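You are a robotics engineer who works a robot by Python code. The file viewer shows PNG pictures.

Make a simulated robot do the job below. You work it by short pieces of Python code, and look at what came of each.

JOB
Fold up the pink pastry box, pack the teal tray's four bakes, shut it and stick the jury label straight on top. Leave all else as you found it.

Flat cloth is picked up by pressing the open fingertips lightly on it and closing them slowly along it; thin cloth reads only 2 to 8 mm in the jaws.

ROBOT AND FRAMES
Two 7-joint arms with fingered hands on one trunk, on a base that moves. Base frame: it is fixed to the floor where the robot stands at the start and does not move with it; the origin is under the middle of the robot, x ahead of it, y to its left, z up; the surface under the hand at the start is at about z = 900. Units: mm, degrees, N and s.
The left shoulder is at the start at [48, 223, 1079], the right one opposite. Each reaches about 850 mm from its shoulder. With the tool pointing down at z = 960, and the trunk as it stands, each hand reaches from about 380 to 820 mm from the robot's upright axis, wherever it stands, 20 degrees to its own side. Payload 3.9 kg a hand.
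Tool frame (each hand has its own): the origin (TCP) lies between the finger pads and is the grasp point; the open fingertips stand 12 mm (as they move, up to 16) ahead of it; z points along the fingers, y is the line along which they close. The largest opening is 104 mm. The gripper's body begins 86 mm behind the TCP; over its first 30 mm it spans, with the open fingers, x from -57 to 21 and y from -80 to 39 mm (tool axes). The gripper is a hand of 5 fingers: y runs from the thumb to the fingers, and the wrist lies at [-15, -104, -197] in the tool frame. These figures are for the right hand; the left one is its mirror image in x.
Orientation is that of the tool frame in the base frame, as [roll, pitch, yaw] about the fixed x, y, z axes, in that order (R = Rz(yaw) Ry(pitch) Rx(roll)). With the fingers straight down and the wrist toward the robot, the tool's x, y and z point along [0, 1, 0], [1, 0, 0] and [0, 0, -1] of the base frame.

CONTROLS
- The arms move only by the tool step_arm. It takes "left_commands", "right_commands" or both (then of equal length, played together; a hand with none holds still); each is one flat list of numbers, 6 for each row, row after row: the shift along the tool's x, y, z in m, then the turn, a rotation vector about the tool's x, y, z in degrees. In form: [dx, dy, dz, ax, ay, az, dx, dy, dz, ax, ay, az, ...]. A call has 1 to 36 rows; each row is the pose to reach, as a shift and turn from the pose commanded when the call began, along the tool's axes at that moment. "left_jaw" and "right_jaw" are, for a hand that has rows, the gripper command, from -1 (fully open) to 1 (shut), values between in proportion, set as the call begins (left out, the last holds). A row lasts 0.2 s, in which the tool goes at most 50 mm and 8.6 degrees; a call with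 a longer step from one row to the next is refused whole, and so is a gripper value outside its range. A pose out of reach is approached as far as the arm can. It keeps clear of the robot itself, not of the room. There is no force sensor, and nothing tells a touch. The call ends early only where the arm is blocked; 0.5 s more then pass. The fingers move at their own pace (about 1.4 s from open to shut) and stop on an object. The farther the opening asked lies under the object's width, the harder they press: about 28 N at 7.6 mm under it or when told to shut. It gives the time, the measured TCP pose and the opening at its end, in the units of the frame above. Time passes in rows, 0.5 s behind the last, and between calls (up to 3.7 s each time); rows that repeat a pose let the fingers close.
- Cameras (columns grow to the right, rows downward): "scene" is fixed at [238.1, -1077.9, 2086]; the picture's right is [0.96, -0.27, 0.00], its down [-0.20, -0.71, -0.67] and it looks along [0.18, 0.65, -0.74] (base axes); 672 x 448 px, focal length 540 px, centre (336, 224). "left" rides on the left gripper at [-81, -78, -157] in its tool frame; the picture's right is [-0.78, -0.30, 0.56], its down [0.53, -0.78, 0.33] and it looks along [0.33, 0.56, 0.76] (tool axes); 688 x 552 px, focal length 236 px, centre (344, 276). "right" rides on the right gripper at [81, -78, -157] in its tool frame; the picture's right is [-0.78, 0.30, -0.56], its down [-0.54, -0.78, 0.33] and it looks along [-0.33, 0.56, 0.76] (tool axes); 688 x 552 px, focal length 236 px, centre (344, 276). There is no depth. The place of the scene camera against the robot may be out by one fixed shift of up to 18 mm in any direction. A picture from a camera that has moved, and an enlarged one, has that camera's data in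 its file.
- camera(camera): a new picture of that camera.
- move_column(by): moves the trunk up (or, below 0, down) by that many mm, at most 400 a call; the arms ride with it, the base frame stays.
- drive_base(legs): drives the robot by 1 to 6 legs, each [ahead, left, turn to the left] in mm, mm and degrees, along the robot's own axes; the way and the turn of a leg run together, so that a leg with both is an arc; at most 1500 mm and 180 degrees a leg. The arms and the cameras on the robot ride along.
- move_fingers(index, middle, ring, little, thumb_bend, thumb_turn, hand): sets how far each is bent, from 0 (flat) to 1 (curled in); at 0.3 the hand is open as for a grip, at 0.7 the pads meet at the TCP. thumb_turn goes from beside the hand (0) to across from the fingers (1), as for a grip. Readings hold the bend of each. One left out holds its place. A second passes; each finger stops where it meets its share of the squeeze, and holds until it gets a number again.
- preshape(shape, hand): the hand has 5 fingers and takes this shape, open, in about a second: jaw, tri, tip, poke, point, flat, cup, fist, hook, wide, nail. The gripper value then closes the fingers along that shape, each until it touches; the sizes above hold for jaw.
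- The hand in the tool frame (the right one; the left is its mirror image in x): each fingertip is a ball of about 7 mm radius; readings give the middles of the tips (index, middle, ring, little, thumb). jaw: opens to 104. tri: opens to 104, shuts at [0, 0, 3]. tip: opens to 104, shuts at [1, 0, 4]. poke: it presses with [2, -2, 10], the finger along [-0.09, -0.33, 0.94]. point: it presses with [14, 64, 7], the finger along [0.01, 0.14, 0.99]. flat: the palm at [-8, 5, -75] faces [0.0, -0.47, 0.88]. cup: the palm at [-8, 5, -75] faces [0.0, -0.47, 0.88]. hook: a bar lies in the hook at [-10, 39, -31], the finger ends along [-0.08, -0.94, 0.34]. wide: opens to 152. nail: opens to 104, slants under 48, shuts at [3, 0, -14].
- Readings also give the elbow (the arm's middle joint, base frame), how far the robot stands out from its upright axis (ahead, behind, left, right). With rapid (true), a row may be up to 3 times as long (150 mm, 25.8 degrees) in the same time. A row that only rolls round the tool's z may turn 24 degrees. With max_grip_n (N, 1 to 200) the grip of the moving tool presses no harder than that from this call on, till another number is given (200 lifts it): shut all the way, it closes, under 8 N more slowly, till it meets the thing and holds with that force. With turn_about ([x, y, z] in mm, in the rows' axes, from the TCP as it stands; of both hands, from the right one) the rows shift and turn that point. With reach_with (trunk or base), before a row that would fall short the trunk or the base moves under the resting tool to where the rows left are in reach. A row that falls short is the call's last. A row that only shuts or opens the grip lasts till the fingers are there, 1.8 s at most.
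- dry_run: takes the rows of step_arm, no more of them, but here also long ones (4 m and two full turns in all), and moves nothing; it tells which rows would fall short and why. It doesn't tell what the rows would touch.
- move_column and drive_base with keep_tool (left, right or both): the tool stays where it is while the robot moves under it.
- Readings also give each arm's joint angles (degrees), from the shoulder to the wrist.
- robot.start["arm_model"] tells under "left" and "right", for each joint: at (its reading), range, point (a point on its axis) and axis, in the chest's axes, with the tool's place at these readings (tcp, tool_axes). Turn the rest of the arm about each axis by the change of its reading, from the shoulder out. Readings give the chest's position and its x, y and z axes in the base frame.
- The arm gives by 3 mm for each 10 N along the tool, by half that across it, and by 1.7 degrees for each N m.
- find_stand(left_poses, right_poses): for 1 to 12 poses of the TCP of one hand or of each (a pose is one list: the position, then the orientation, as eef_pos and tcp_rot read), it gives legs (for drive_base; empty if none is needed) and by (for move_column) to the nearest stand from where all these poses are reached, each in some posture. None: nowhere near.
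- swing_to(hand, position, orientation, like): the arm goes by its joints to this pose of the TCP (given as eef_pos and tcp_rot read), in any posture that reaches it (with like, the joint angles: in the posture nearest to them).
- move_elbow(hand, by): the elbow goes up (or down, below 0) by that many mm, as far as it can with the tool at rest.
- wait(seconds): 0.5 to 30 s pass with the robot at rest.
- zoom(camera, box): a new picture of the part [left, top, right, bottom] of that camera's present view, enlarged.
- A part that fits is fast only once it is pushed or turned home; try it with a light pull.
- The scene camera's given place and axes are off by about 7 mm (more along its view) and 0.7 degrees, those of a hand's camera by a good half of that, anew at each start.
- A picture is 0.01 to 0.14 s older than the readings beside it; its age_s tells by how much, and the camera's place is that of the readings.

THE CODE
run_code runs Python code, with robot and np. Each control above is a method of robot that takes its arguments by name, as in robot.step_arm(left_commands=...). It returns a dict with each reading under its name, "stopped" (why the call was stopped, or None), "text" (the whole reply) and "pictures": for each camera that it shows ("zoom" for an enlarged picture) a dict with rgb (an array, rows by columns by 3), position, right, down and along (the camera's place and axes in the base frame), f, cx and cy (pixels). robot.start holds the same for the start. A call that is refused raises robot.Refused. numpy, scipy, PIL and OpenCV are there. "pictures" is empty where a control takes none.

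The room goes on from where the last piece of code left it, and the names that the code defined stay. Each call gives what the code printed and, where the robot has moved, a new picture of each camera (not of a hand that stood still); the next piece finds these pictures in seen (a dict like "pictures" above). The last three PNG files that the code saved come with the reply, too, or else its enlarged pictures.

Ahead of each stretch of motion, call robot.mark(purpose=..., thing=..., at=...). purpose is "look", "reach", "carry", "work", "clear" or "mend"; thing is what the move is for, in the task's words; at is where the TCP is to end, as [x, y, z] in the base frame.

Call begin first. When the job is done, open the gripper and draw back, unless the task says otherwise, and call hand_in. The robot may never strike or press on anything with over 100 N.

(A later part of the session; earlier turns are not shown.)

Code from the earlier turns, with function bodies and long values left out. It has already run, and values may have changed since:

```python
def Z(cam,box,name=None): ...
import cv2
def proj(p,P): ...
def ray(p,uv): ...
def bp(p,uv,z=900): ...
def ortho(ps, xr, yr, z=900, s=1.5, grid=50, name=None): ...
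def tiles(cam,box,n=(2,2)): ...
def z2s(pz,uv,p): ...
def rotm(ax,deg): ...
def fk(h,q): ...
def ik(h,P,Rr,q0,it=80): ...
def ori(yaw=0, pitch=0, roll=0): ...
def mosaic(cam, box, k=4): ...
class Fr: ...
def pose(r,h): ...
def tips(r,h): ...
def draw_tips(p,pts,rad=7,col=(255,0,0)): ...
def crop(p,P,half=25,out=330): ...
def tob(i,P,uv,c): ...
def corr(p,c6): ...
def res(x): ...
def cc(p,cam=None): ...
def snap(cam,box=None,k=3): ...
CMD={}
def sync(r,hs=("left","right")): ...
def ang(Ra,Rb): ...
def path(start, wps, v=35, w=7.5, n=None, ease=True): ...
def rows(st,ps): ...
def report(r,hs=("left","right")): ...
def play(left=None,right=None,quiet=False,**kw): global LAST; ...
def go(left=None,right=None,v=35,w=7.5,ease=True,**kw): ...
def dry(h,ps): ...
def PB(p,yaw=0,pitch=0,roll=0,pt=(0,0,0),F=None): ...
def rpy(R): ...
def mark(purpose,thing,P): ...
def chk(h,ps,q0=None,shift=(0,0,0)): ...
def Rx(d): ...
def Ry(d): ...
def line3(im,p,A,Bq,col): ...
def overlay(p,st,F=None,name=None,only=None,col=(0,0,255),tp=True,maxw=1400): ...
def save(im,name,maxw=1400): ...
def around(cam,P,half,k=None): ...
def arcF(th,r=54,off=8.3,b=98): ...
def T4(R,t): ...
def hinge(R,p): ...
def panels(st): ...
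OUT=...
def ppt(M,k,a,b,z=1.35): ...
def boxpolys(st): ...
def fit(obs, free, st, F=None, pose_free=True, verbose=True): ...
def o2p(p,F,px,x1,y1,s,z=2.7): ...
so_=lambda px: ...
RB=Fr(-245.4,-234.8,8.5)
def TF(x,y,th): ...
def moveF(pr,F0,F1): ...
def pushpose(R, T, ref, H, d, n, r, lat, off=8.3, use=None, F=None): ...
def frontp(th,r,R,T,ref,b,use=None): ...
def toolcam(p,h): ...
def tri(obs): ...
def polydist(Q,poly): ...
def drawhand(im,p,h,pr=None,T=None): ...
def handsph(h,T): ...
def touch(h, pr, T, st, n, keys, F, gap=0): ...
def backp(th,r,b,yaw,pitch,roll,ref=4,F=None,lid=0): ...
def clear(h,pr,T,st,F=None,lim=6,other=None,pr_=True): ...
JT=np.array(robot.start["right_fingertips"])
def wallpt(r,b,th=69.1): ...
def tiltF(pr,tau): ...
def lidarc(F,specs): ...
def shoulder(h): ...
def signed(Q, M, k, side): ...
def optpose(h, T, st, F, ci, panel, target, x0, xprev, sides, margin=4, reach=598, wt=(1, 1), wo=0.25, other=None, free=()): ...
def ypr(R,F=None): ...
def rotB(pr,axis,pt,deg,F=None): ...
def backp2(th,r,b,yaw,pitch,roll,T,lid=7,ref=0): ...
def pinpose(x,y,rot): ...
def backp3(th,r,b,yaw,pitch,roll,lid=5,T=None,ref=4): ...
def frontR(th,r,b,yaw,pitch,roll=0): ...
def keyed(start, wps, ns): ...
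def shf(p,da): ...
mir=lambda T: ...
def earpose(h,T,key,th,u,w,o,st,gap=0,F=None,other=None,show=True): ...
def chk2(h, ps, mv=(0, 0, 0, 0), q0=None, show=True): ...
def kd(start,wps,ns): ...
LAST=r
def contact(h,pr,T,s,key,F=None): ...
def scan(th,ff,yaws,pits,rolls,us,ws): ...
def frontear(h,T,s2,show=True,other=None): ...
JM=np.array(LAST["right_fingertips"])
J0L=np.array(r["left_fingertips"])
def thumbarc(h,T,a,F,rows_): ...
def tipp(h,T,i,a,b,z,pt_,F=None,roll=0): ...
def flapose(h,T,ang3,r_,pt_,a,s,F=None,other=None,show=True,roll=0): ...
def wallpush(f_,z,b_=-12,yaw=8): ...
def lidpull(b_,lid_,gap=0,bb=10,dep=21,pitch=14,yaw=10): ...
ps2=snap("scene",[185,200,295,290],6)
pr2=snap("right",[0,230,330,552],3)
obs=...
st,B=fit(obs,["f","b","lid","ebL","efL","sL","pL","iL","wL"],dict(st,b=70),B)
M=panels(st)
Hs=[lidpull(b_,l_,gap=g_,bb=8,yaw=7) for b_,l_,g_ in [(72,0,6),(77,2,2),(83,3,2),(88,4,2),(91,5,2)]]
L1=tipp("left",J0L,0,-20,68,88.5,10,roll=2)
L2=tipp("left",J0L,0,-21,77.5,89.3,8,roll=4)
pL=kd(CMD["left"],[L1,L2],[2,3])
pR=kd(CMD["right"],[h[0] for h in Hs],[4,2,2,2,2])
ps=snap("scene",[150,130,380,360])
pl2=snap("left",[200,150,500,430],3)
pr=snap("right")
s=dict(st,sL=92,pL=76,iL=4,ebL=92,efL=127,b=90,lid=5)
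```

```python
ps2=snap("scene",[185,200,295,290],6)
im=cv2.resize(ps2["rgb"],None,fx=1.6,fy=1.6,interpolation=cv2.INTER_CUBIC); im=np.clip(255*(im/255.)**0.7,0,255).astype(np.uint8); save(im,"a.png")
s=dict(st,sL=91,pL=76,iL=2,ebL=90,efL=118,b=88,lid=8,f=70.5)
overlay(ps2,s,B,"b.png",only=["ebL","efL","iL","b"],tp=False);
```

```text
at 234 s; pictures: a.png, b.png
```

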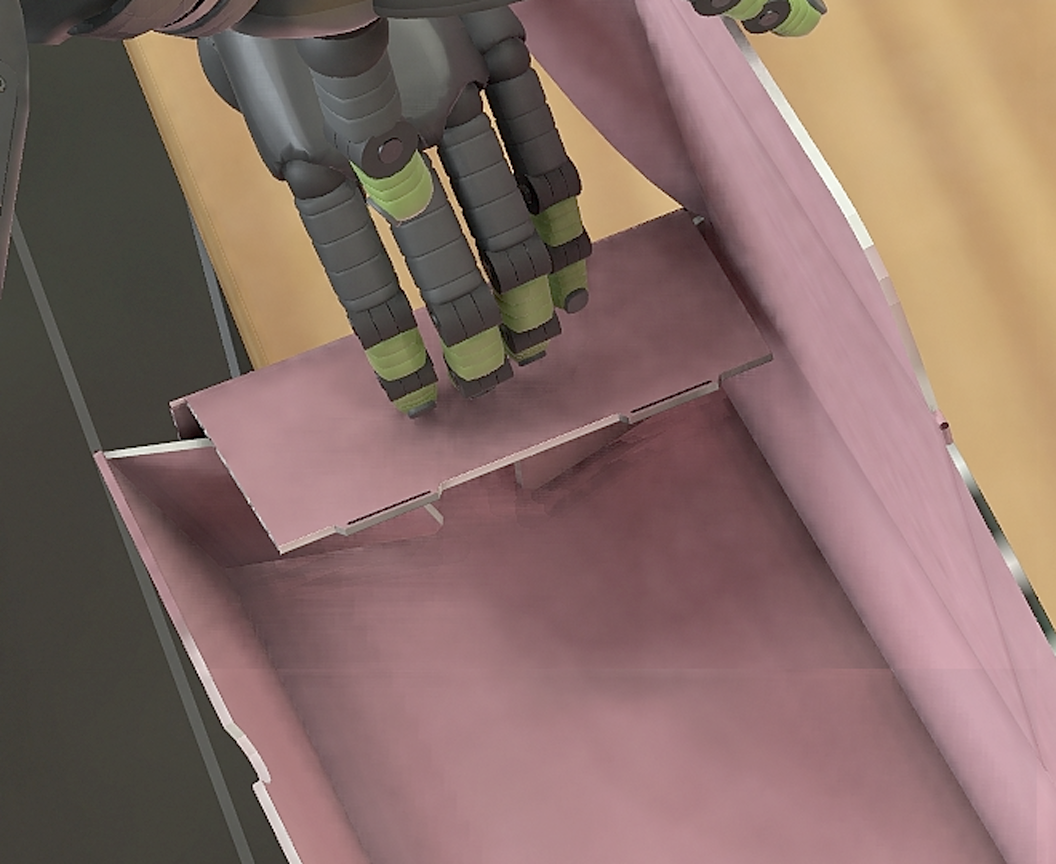

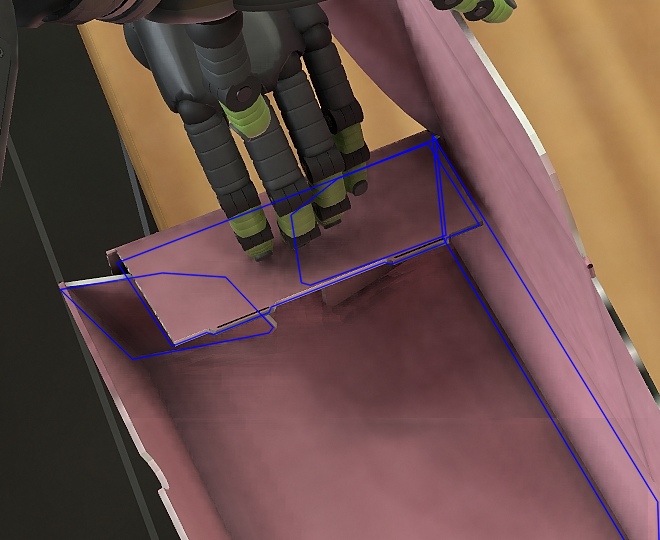

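```python
st.update(sL=91,pL=76,iL=2,ebL=108,efL=118,b=88,lid=8,f=70.3)
oth=(pose(LAST,"left"),J0L)
print([RB.l(B.w([a,-30,0]))[0].round() for a in(-30,-50)])
sR=dict(st,b=80,lid=0)
def frontgrip(z,a=-29,b_=-22,yaw=20,pitch=-22): return PB([a,b_,z],yaw,pitch,0,pt=JM[1])
for z in (60,40,25,10):
    p=frontgrip(z); print(B.l(p[0]).round(),B.l(p[0]+JM@p[1].T).round().tolist()); clear("right",p,JM,sR,lim=14,other=oth)
chk2("right",[frontgrip(100),frontgrip(10)])
print(LAST["right_bend"],LAST["right_fingertips"])
```

```text
[np.float64(470.0), np.float64(450.0)]
[-75. -27.  81.] [[-35.0, -7.0, 58.0], [-29.0, -22.0, 60.0], [-22.0, -38.0, 63.0], [-11.0, -50.0, 77.0], [-120.0, -43.0, 97.0]]
   
[-75. -27.  61.] [[-35.0, -7.0, 38.0], [-29.0, -22.0, 40.0], [-22.0, -38.0, 43.0], [-11.0, -50.0, 57.0], [-120.0, -43.0, 77.0]]
   thumb3/f- 8
[-75. -27.  46.] [[-35.0, -7.0, 23.0], [-29.0, -22.0, 25.0], [-22.0, -38.0, 28.0], [-11.0, -50.0, 42.0], [-120.0, -43.0, 62.0]]
   thumb3/f- 5; index3/base+ 14
[-75. -27.  31.] [[-35.0, -7.0, 8.0], [-29.0, -22.0, 10.0], [-22.0, -38.0, 13.0], [-11.0, -50.0, 27.0], [-120.0, -43.0, 47.0]]
   index3/base+ -1; thumb2/f- -1; index3/table 2
 ok 32 [100  52 -89 109  88 -83  37] elbow [-270. -292.  312.] wrist [-91. -49. 343.]
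 ok 34 [ 85  52 -86 110  76 -78  38] elbow [-271. -293.  254.] wrist [-91. -49. 253.]
[0.37, 0.37, 0.37, 0.38, 0.36, 0.98] [[6.1, 49.0, 3.8], [-10.9, 49.7, 4.5], [-27.8, 49.8, -0.4], [-42.6, 49.8, -15.7], [-0.3, -51.3, 2.4]]
at 234 s; pictures: none, as the robot has not moved
```

```python
def frontgrip(z,a=-29,b_=-22,yaw=20,pitch=-22): return PB([a,b_,z],yaw,pitch,-3,pt=JT[1])
def fdist(h,pr_,T,s,key,names):
    N,C,rr=handsph(h,T); M=panels(s)[key]; q=(B.l(C@pr_[1].T+pr_[0])-M[:3,3])@M[:3,:3]; m=np.char.startswith(N,names); d=np.where(m,np.where(q[:,2]<0,1,-1)*(polydist(q,OUT[key])+1.35)-1.35-rr,999); d[(q[:,2]>0)&(polydist(q,OUT[key])>12)]=999; i=d.argmin(); return round(d[i],1),str(N[i])
for y in (-59,-50,-40,-30,-24,-18,-12):
    T=JT.copy(); T[4,1]=y; print(y,fdist("right",frontgrip(10),T,dict(st,f=89.5),"f","thumb"),fdist("right",frontgrip(10),T,st,"f","thumb"))
rel=[lidpull(86,3,2,bb=8,yaw=7)[0],lidpull(80,0,2,bb=8,yaw=7)[0],lidpull(76,0,2,bb=8,yaw=7)[0]]
up=(rel[-1][0]+B.R@[0,0,46],rel[-1][1])
wp=rel+[up,PB([20,-5,312],11,6),PB([-55,-20,215],16,-10),frontgrip(75),frontgrip(19),frontgrip(2.5)]
pR=kd(CMD["right"],wp,[2,2,1,2,3,3,3,2,2])
for p in pR: 
    c=clear("right",p,JT,dict(st,b=84,lid=0),lim=12,other=oth,pr_=False)
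    if c: print(B.l(p[0]).round(),c)
print(chk2("right",pR,show=False))
```

```text
-59 (np.float64(27.0), 'thumb1') (np.float64(12.0), 'thumb2')
-50 (np.float64(25.9), 'thumb1') (np.float64(8.4), 'thumb2')
-40 (np.float64(22.9), 'thumb2') (np.float64(3.0), 'thumb2')
-30 (np.float64(18.1), 'thumb2') (np.float64(-3.2), 'thumb2')
-24 (np.float64(14.7), 'thumb2') (np.float64(-21.0), 'thumb2')
-18 (np.float64(10.2), 'thumb3') (np.float64(-24.0), 'thumb2')
-12 (np.float64(5.0), 'thumb3') (np.float64(-23.1), 'thumb2')
[ 35.  13. 265.] [(4.3, 'ring3', 'tuck+')]
[ 53.  13. 265.] [(-9.3, 'middle2', 'tuck+')]
[ 74.  13. 264.] [(-0.1, 'index2', 'tuck-')]
[-83. -28.  44.] [(9.0, 'index3', 'base+'), (11.7, 'index3', 'table')]
[-83. -28.  32.] [(-2.4, 'index3', 'base+'), (0.3, 'index3', 'table'), (10.7, 'thumb2', 'f-')]
[-83. -28.  27.] [(-7.5, 'index3', 'base+'), (-4.8, 'index3', 'table'), (7.7, 'thumb2', 'f-')]
[36, 40, 41, 42, 43, 42, 41, 39, 36, 34, 32, 31, 31, 31, 31, 32, 31, 31, 31, 31]
at 234 s; pictures: none, as the robot has not moved
```

```python
def frontgrip(z,a=-24,b_=-22,yaw=20,pitch=-24): return PB([a,b_,z],yaw,pitch,-4,pt=JT[1])
wp=rel+[up,PB([20,-5,312],11,6),PB([-55,-20,215],16,-10),frontgrip(75,-28),frontgrip(19,-25),frontgrip(3)]
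pR=kd(CMD["right"],wp,[2,2,1,2,3,3,3,2,2])
print(B.l(pR[-1][0]+JT@pR[-1][1].T).round(1))
r=play(right=pR,right_jaw=-1)
ps=snap("scene",[150,130,380,360]); pl2=snap("left",[200,150,500,430],3); pr=snap("right")
s=dict(st,b=82,lid=0,ebL=92)
overlay(ps,s,B,"a.png"); overlay(pl2,s,B,"b.png"); overlay(pr,s,B,"c.png");
```

```text
[[ -29.4   -5.4    2.4]
 [ -24.   -22.     3. ]
 [ -16.8  -36.7    7.1]
 [  -5.5  -47.2   26.9]
 [-129.5  -44.4   51.1]]
t 238.1 stopped None
left B: [-16.4 110.   91.7] err [-1.1 -0.8  2.3] rot err [-0.2  0.  -0.1] w 52.4 bend [0.5, 0.5, 0.5, 0.5, 0.51, 1.0] q [ 79  20 -72  84  96 -61 -34]
right B: [-74.1 -26.7  34.9] err [3.  0.3 5.6] rot err [ 0.4 -1.7 -0. ] w 101.2 bend [0.31, 0.33, 0.3, 0.3, 0.3, 0.97] q [ 101   49 -105  111   79  -72   43]
at 238 s; pictures: scene, right, a.png, b.png, c.png
```

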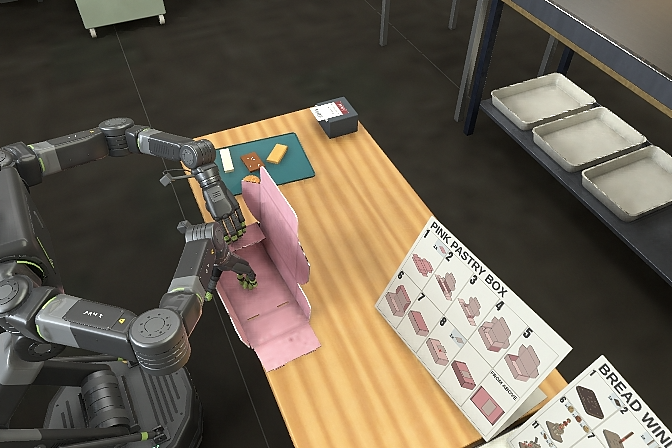

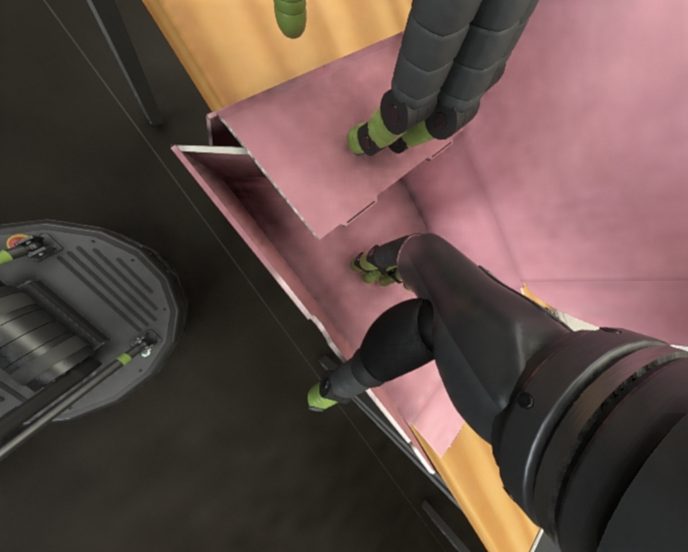

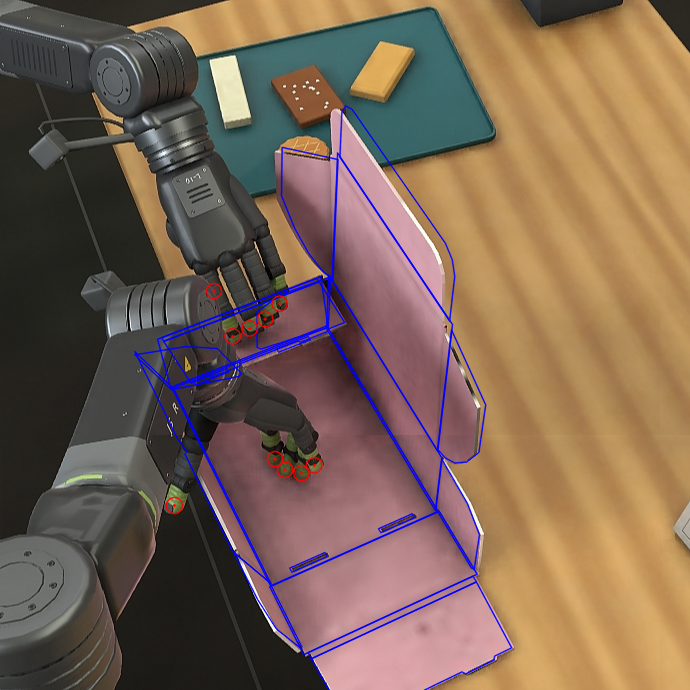

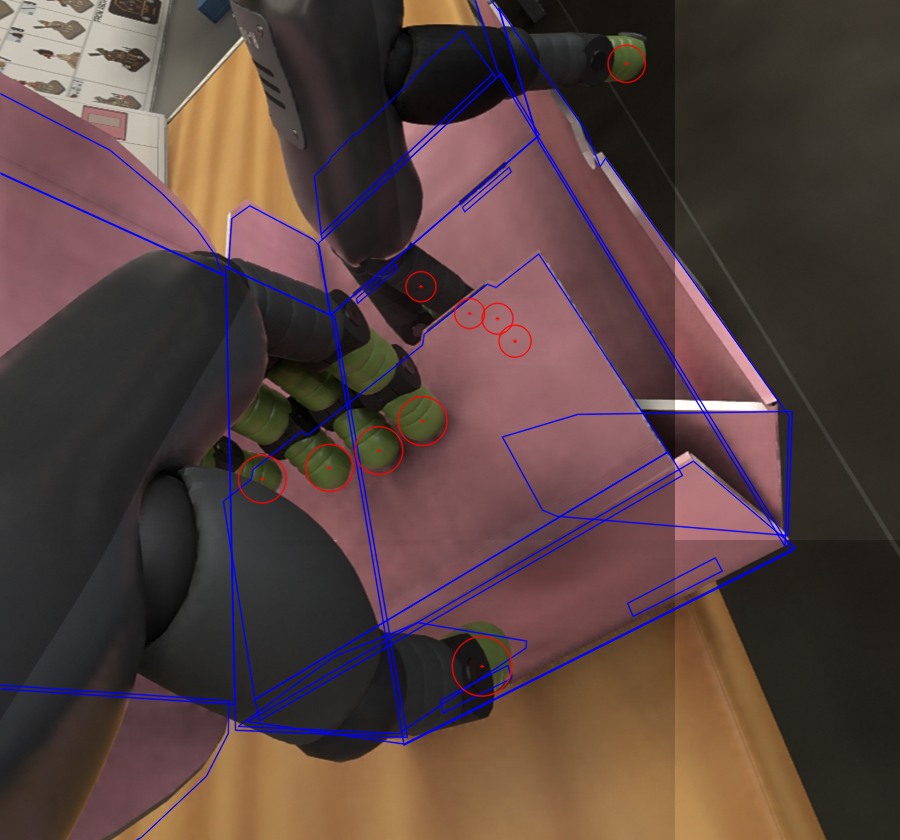

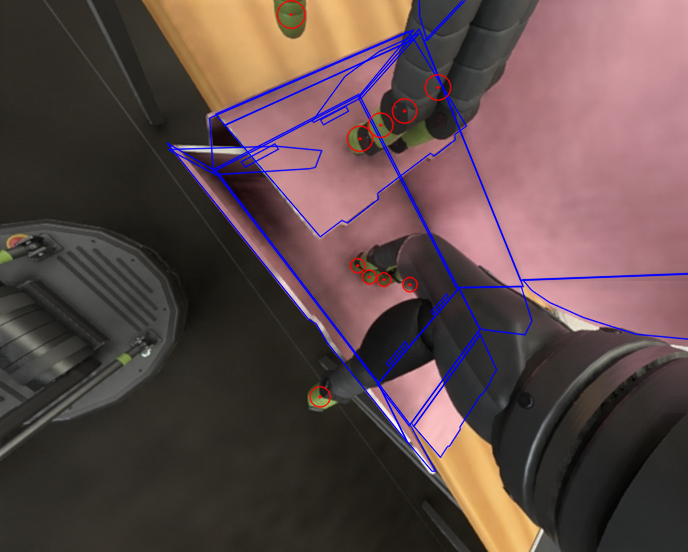

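```python
st.update(b=82,lid=3,ebL=100)
Tn=np.array(LAST["right_fingertips"]); pn=pose(LAST,"right")
ys=np.arange(-40,0,1.); ds=[]
for y in ys:
    T=Tn.copy(); T[4,1]=y; ds.append(fdist("right",pn,T,dict(st,f=89.5),"f","thumb")[0])
y=ys[np.argmax(np.array(ds)<=0)]; tb=float(np.interp(y,[-60,-51,-34,-23,-2],[.3,.37,.5,.58,.74])); print(y,tb)
mark("work","stand the front wall up against the left side wall",pn[0])
r=robot.move_fingers(thumb_bend=round(tb-0.015,3),hand="right"); LAST=r; report(r); print(r["right_fingertips"])
ps=snap("scene",[150,130,380,360]); pl2=snap("left",[200,150,500,430],3); pr=snap("right")
s=dict(st,f=88,efL=95)
overlay(ps,s,B,"a.png"); overlay(pl2,s,B,"b.png"); overlay(pr,s,B,"c.png");
```

```text
-16.0 0.6333333333333333
t 239.4 stopped None
left B: [-16.7 110.4  91.4] err [-1.4 -0.3  2. ] rot err [-0.2  0.2 -0.1] w 51.5 bend [0.51, 0.5, 0.5, 0.5, 0.51, 1.0] q [ 79  20 -72  84  96 -61 -34]
right B: [-74.5 -26.4  35.2] err [2.6 0.6 5.9] rot err [ 0.4 -2.3  0. ] w 49.8 bend [0.3, 0.31, 0.3, 0.3, 0.84, 0.98] q [ 101   50 -105  112   78  -72   44]
[[7.0, 59.6, 3.2], [-11.7, 58.1, 3.5], [-26.9, 60.1, 0.8], [-43.2, 56.8, -19.1], [6.3, -5.7, -2.0]]
at 239 s; pictures: scene, right, a.png, b.png, c.png
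```

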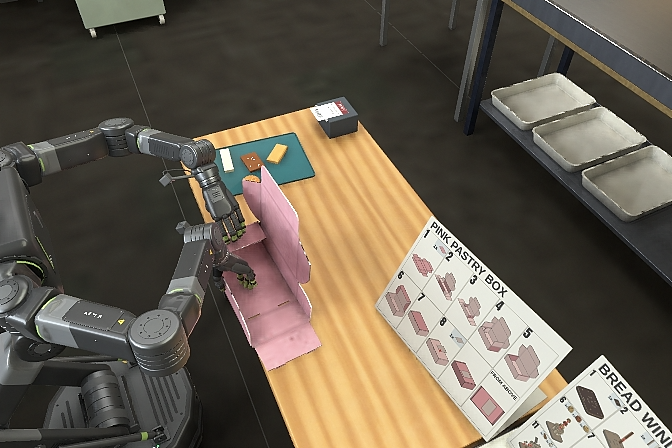

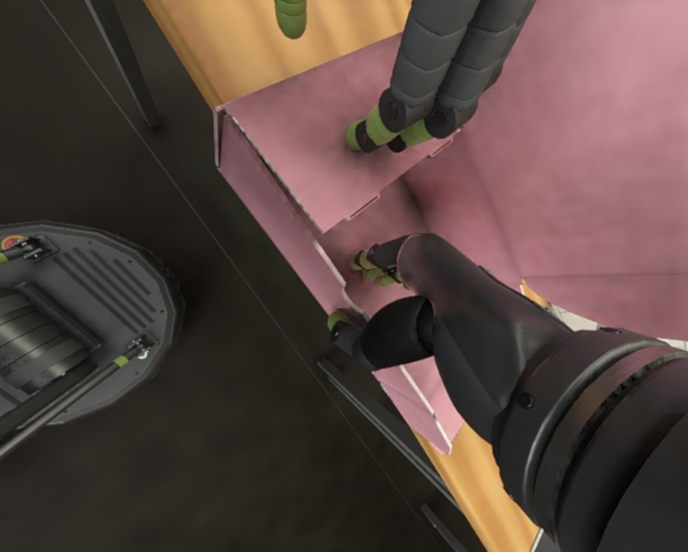

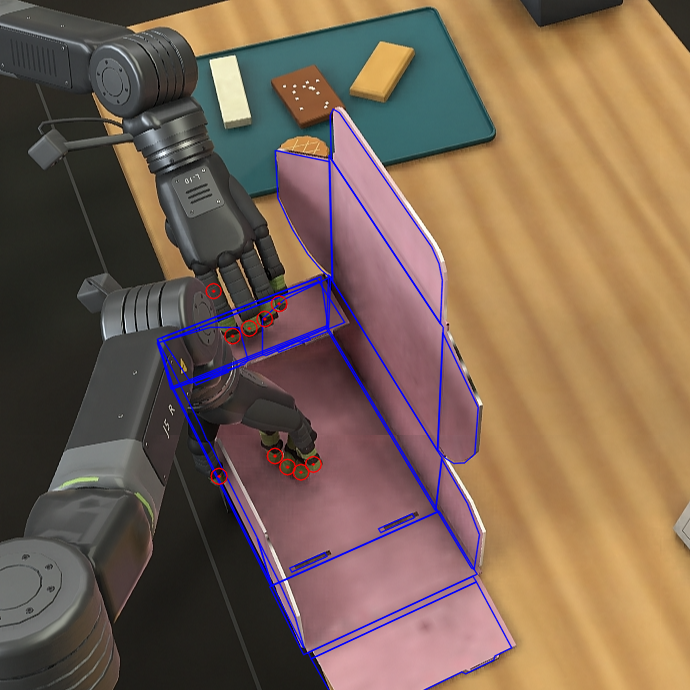

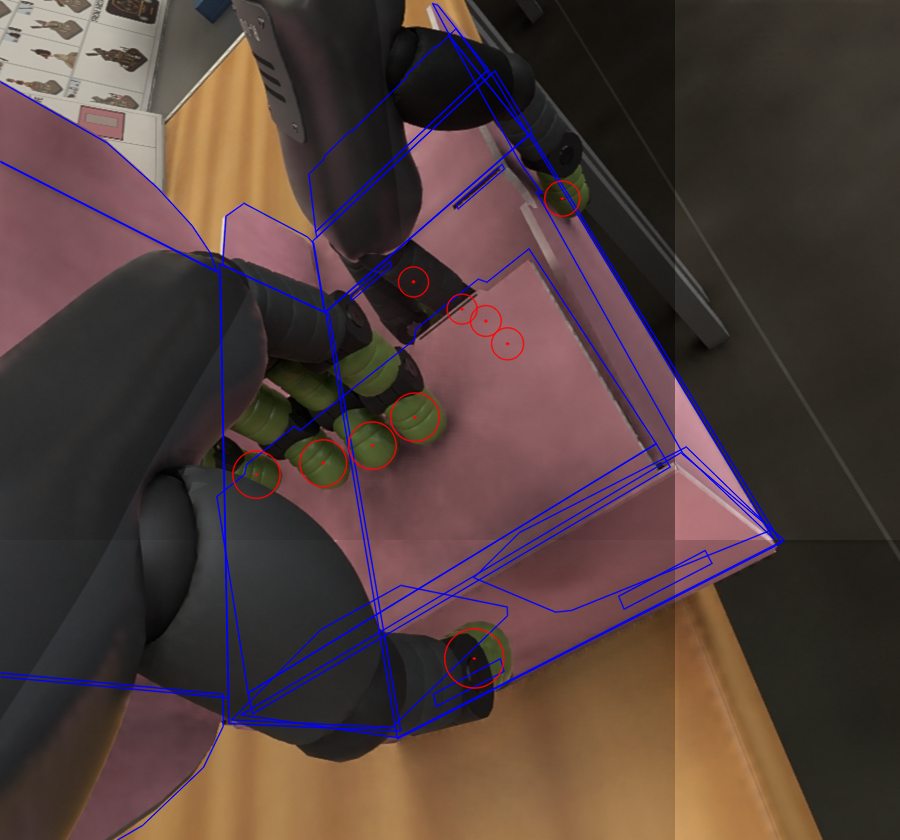

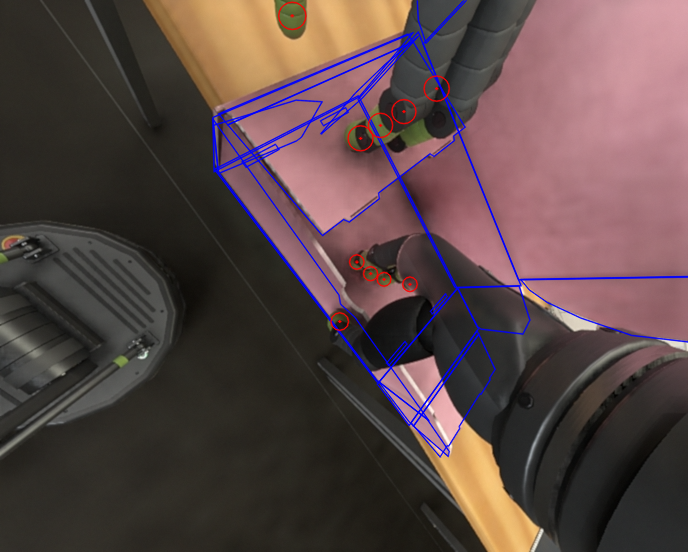

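```python
pr2=snap("right",[190,80,470,380],4); ps2=snap("scene",[195,220,335,370],5)
save(pr2["rgb"],"c.png"); save(ps2["rgb"],"a.png"); pl3=snap("left",[350,190,480,350],6); save(pl3["rgb"],"b.png")
```

```text
at 239 s; pictures: c.png, a.png, b.png
```

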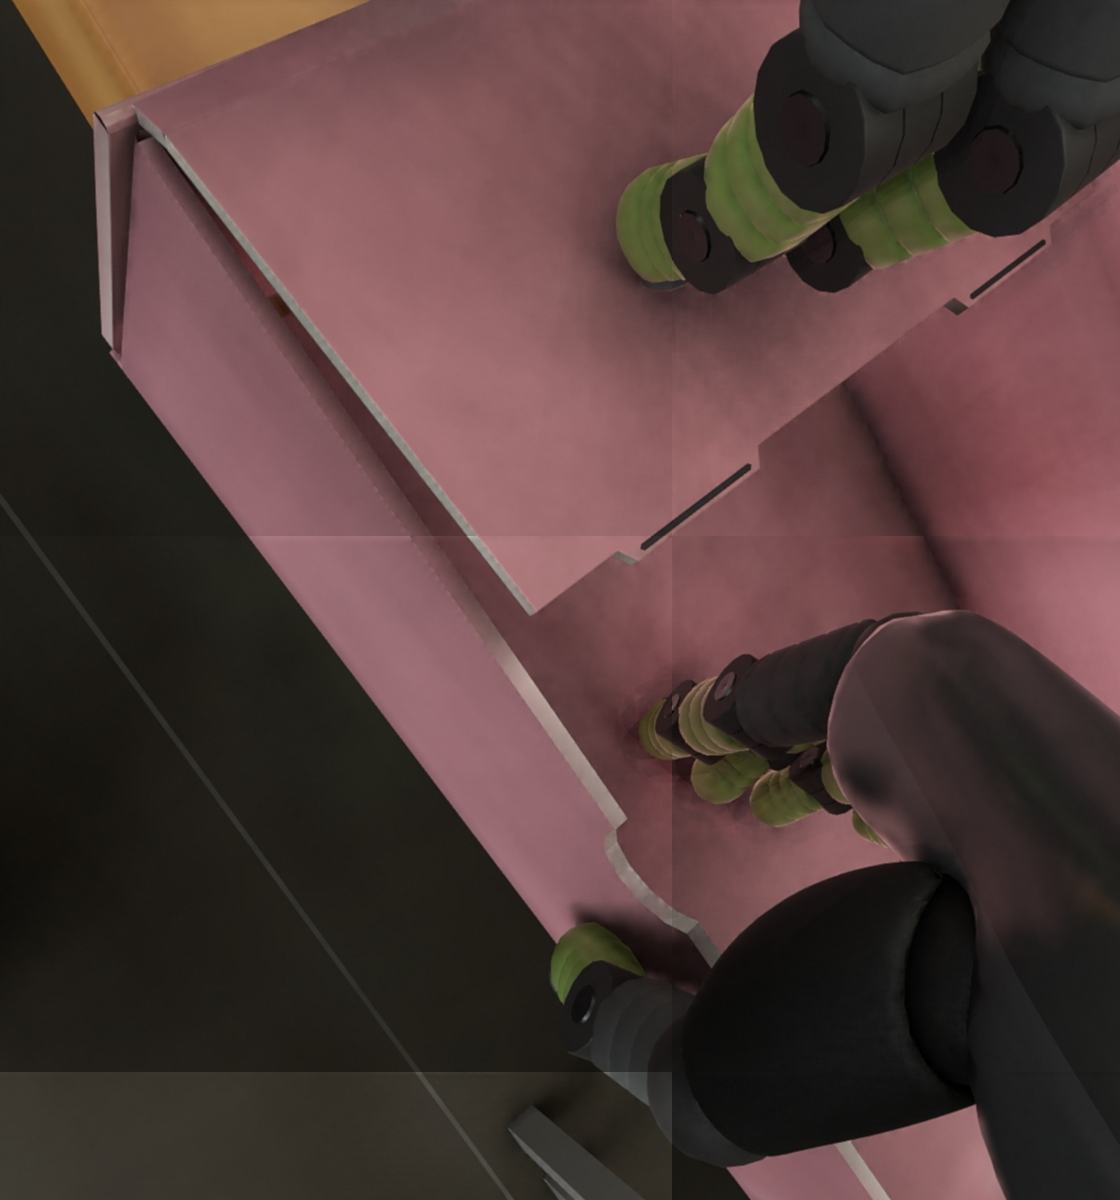

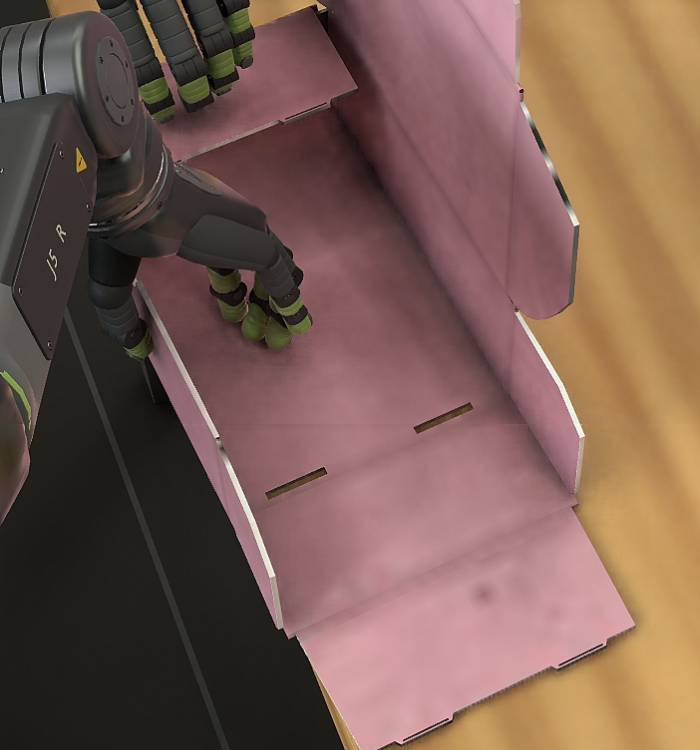

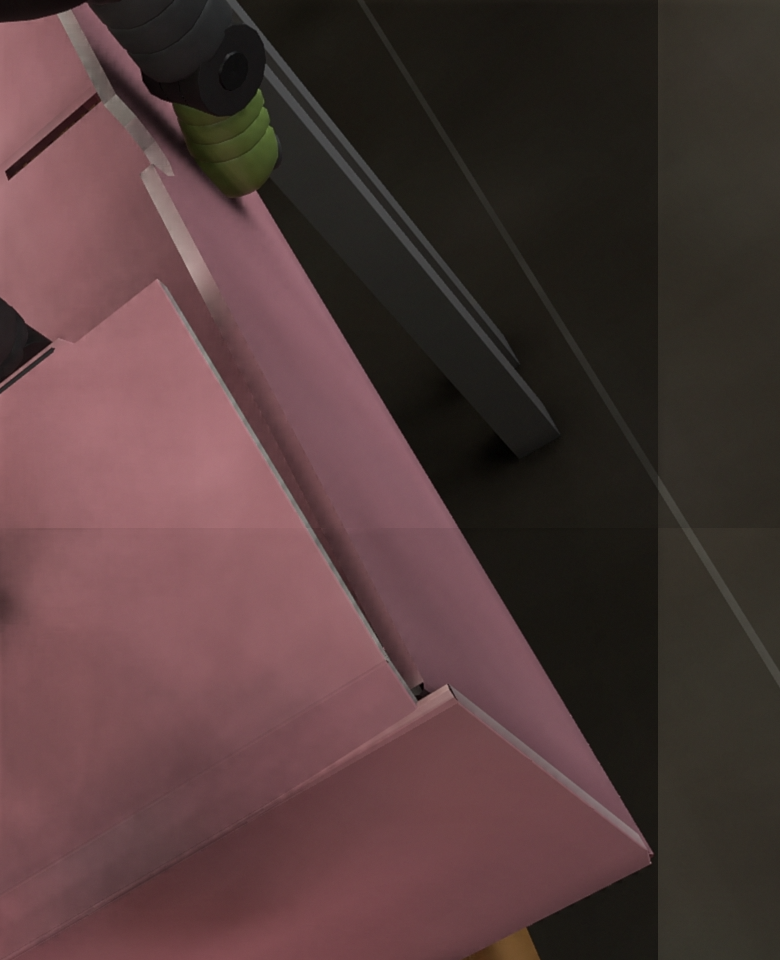

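```python
r=robot.move_fingers(thumb_bend=0.56,hand="right"); LAST=r; report(r); print(r["right_fingertips"])
pr2=snap("right",[190,80,470,380],3); save(pr2["rgb"],"c.png")
```

```text
t 240.5 stopped None
left B: [-15.9 111.6  90.8] err [-0.6  0.8  1.4] rot err [-0.1  0.1 -0.1] w 51.7 bend [0.5, 0.5, 0.5, 0.5, 0.51, 1.0] q [ 79  20 -72  84  96 -61 -34]
right B: [-71.8 -25.   35. ] err [5.3 2.  5.7] rot err [ 0.5 -1.7  0.1] w 82.5 bend [0.3, 0.33, 0.3, 0.3, 0.49, 0.97] q [ 101   49 -105  111   79  -72   43]
[[5.9, 57.3, 3.1], [-12.2, 56.0, 2.6], [-26.9, 60.1, 0.8], [-43.2, 56.8, -19.1], [4.1, -39.9, 1.6]]
at 241 s; pictures: scene, right, c.png
```

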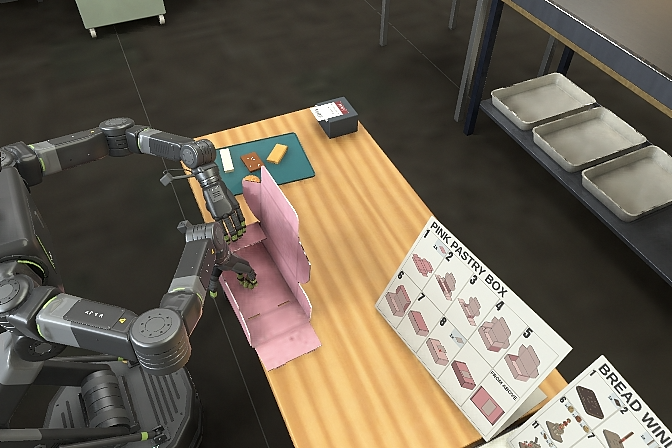

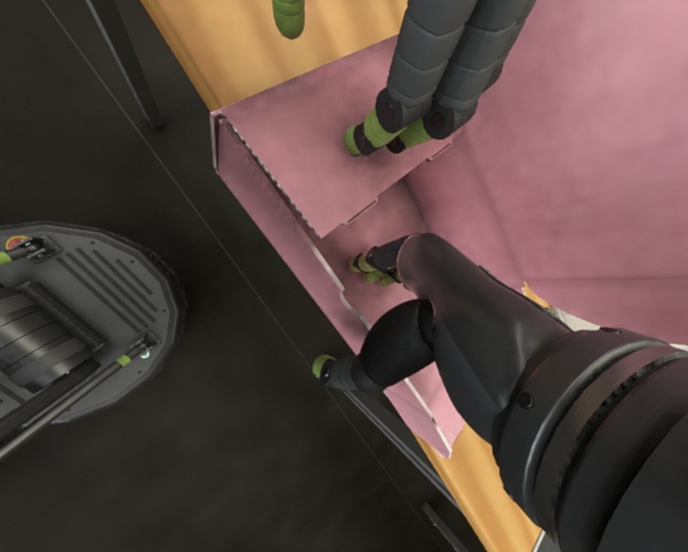

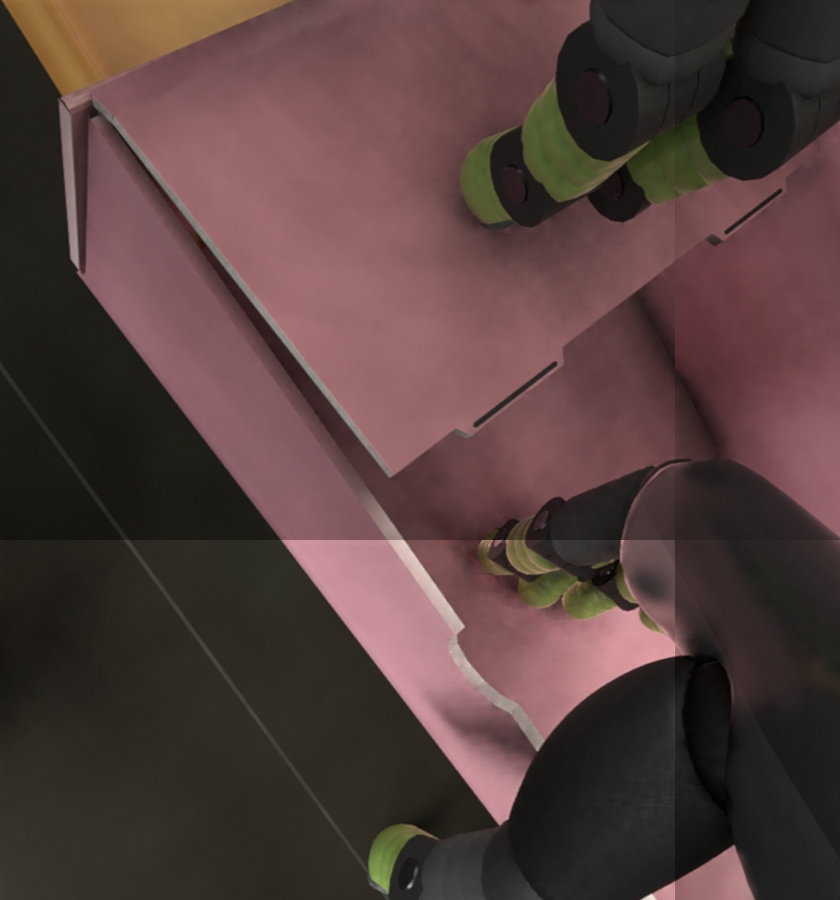

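```python
pl3=snap("left",[310,130,440,260],6); save(pl3["rgb"],"b.png"); ps2=snap("scene",[195,235,265,320],6); save(cv2.resize(ps2["rgb"],None,fx=1.7,fy=1.7,interpolation=cv2.INTER_CUBIC),"a.png")
Tn=np.array(LAST["right_fingertips"]); pn=pose(LAST,"right"); print(B.l(tips(LAST,"right")).round(1)); print(fdist("right",pn,Tn,dict(st,f=92),"f","thumb"))
```

```text
[[ -24.5   -3.5   10.1]
 [ -19.3  -20.7   12.4]
 [ -10.1  -33.    13.5]
 [  -0.8  -45.4   34.3]
 [-108.9  -33.1   48.3]]
(np.float64(17.4), 'thumb2')
at 241 s; pictures: b.png, a.png
```

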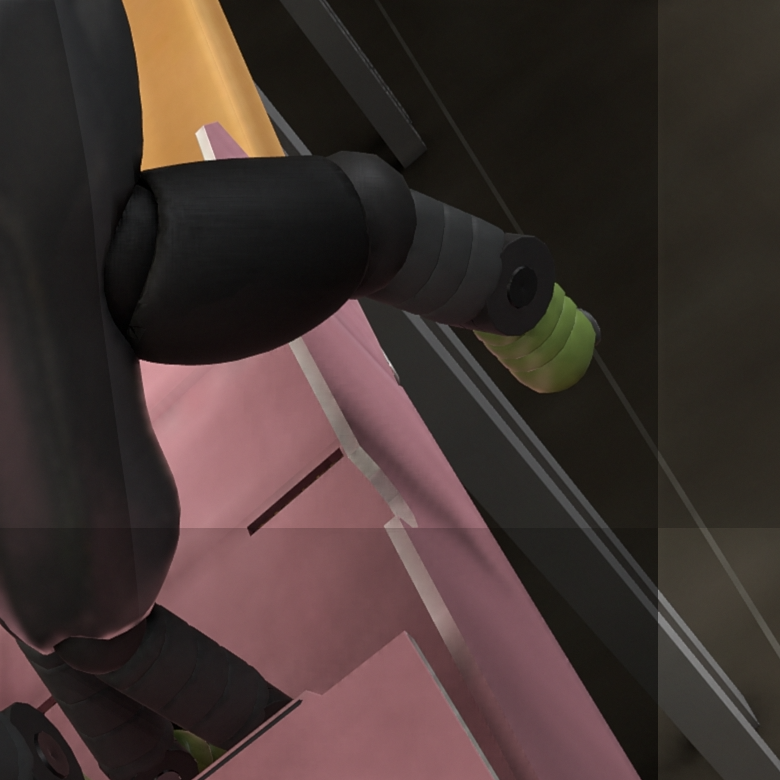

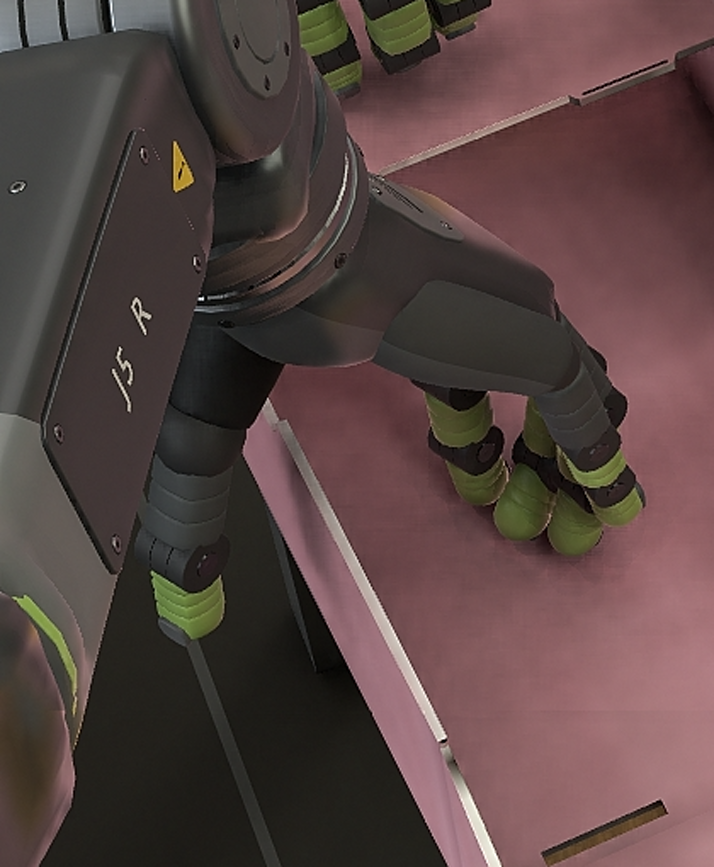

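```python
pl3=snap("left",[350,190,480,350],6); ps2=snap("scene",[195,220,335,370],5)
s=dict(st,f=92,efL=95)
overlay(pr2,s,B,"c.png",tp=False); save(pl3["rgb"],"b.png"); save(ps2["rgb"],"a.png")
```

```text
at 241 s; pictures: c.png, b.png, a.png
```

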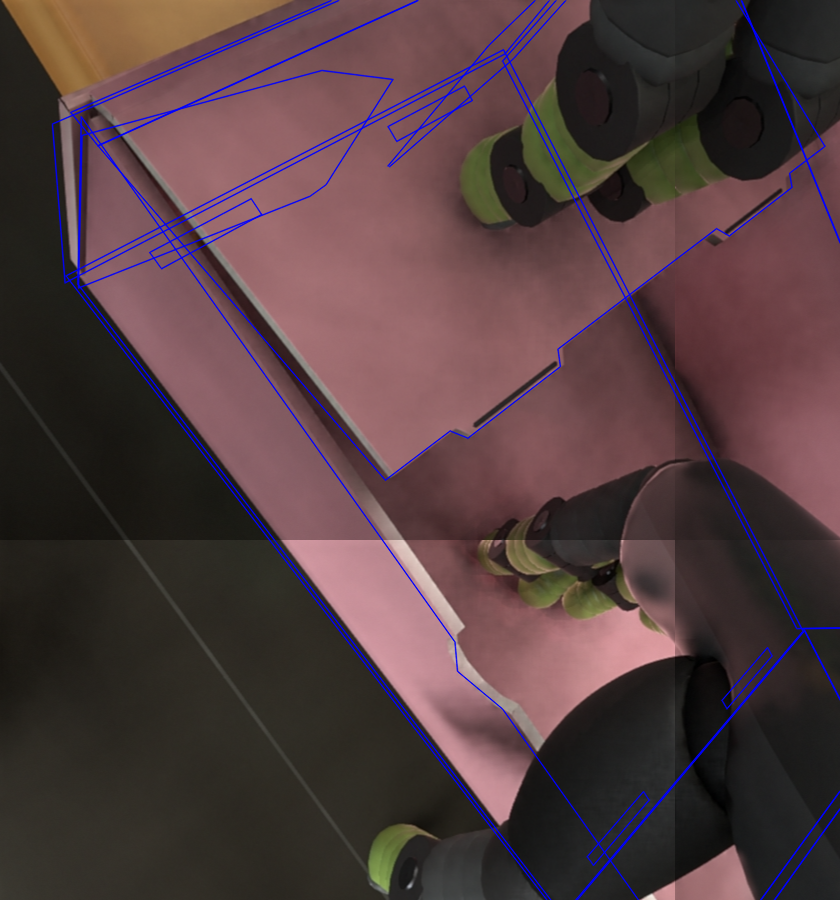

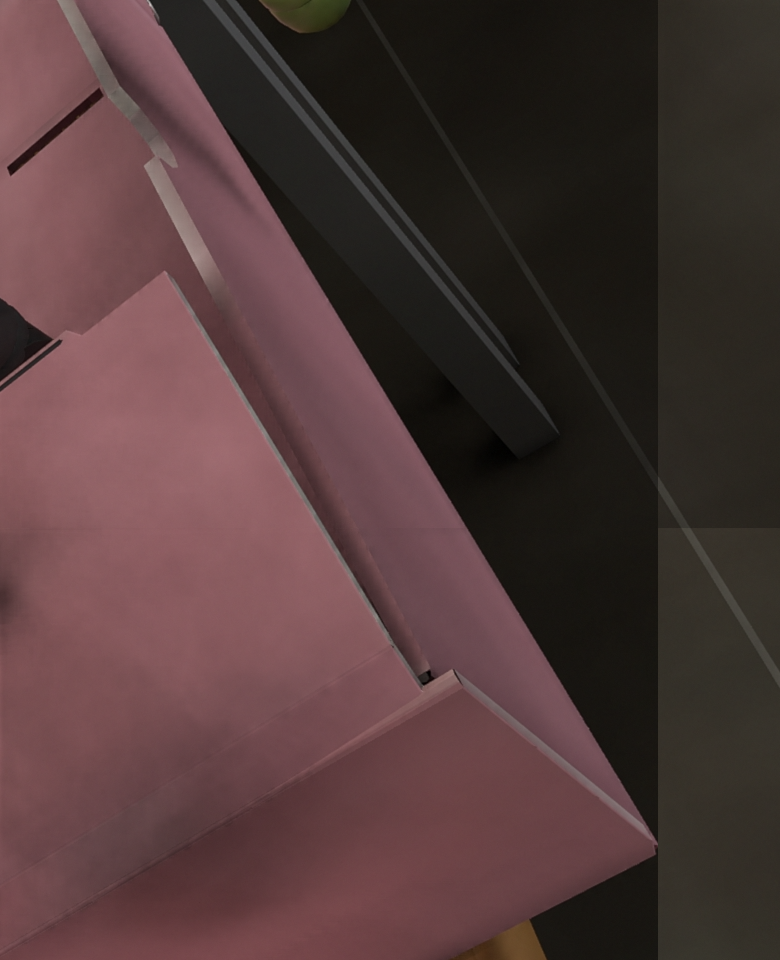

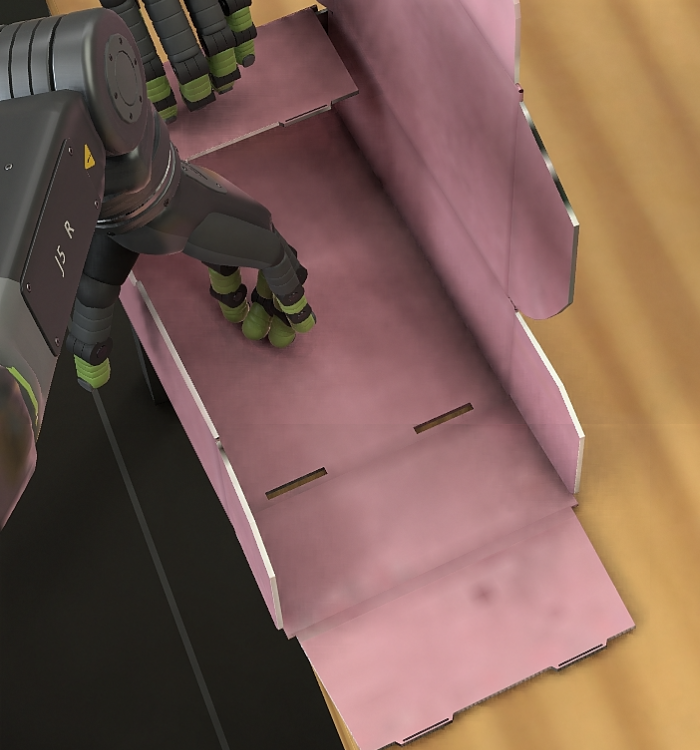

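```python
mark("work","roll the left inner wall over the ears",CMD["left"][0])
L3=tipp("left",J0L,0,-20,82.5,86,8,roll=2)
r=play(left=kd(CMD["left"],[L3],[3]))
pl3=snap("left",[350,190,480,350],6); pr2=snap("right",[190,80,470,380],3); ps2=snap("scene",[185,200,335,370],4)
save(pr2["rgb"],"c.png"); save(pl3["rgb"],"b.png"); save(ps2["rgb"],"a.png")
```

```text
t 241.6 stopped None
left B: [-13.7 114.9  86.6] err [ 0.6 -0.9  0.7] rot err [-0.2  0.  -0.3] w 53.7 bend [0.48, 0.5, 0.5, 0.5, 0.51, 1.0] q [ 78  20 -71  82  98 -62 -35]
right B: [-71.8 -25.4  35. ] err [5.3 1.6 5.7] rot err [ 0.6 -1.8  0.1] w 82.2 bend [0.3, 0.33, 0.3, 0.3, 0.55, 0.97] q [ 101   49 -105  111   79  -72   43]
at 242 s; pictures: scene, left, c.png, b.png, a.png
```

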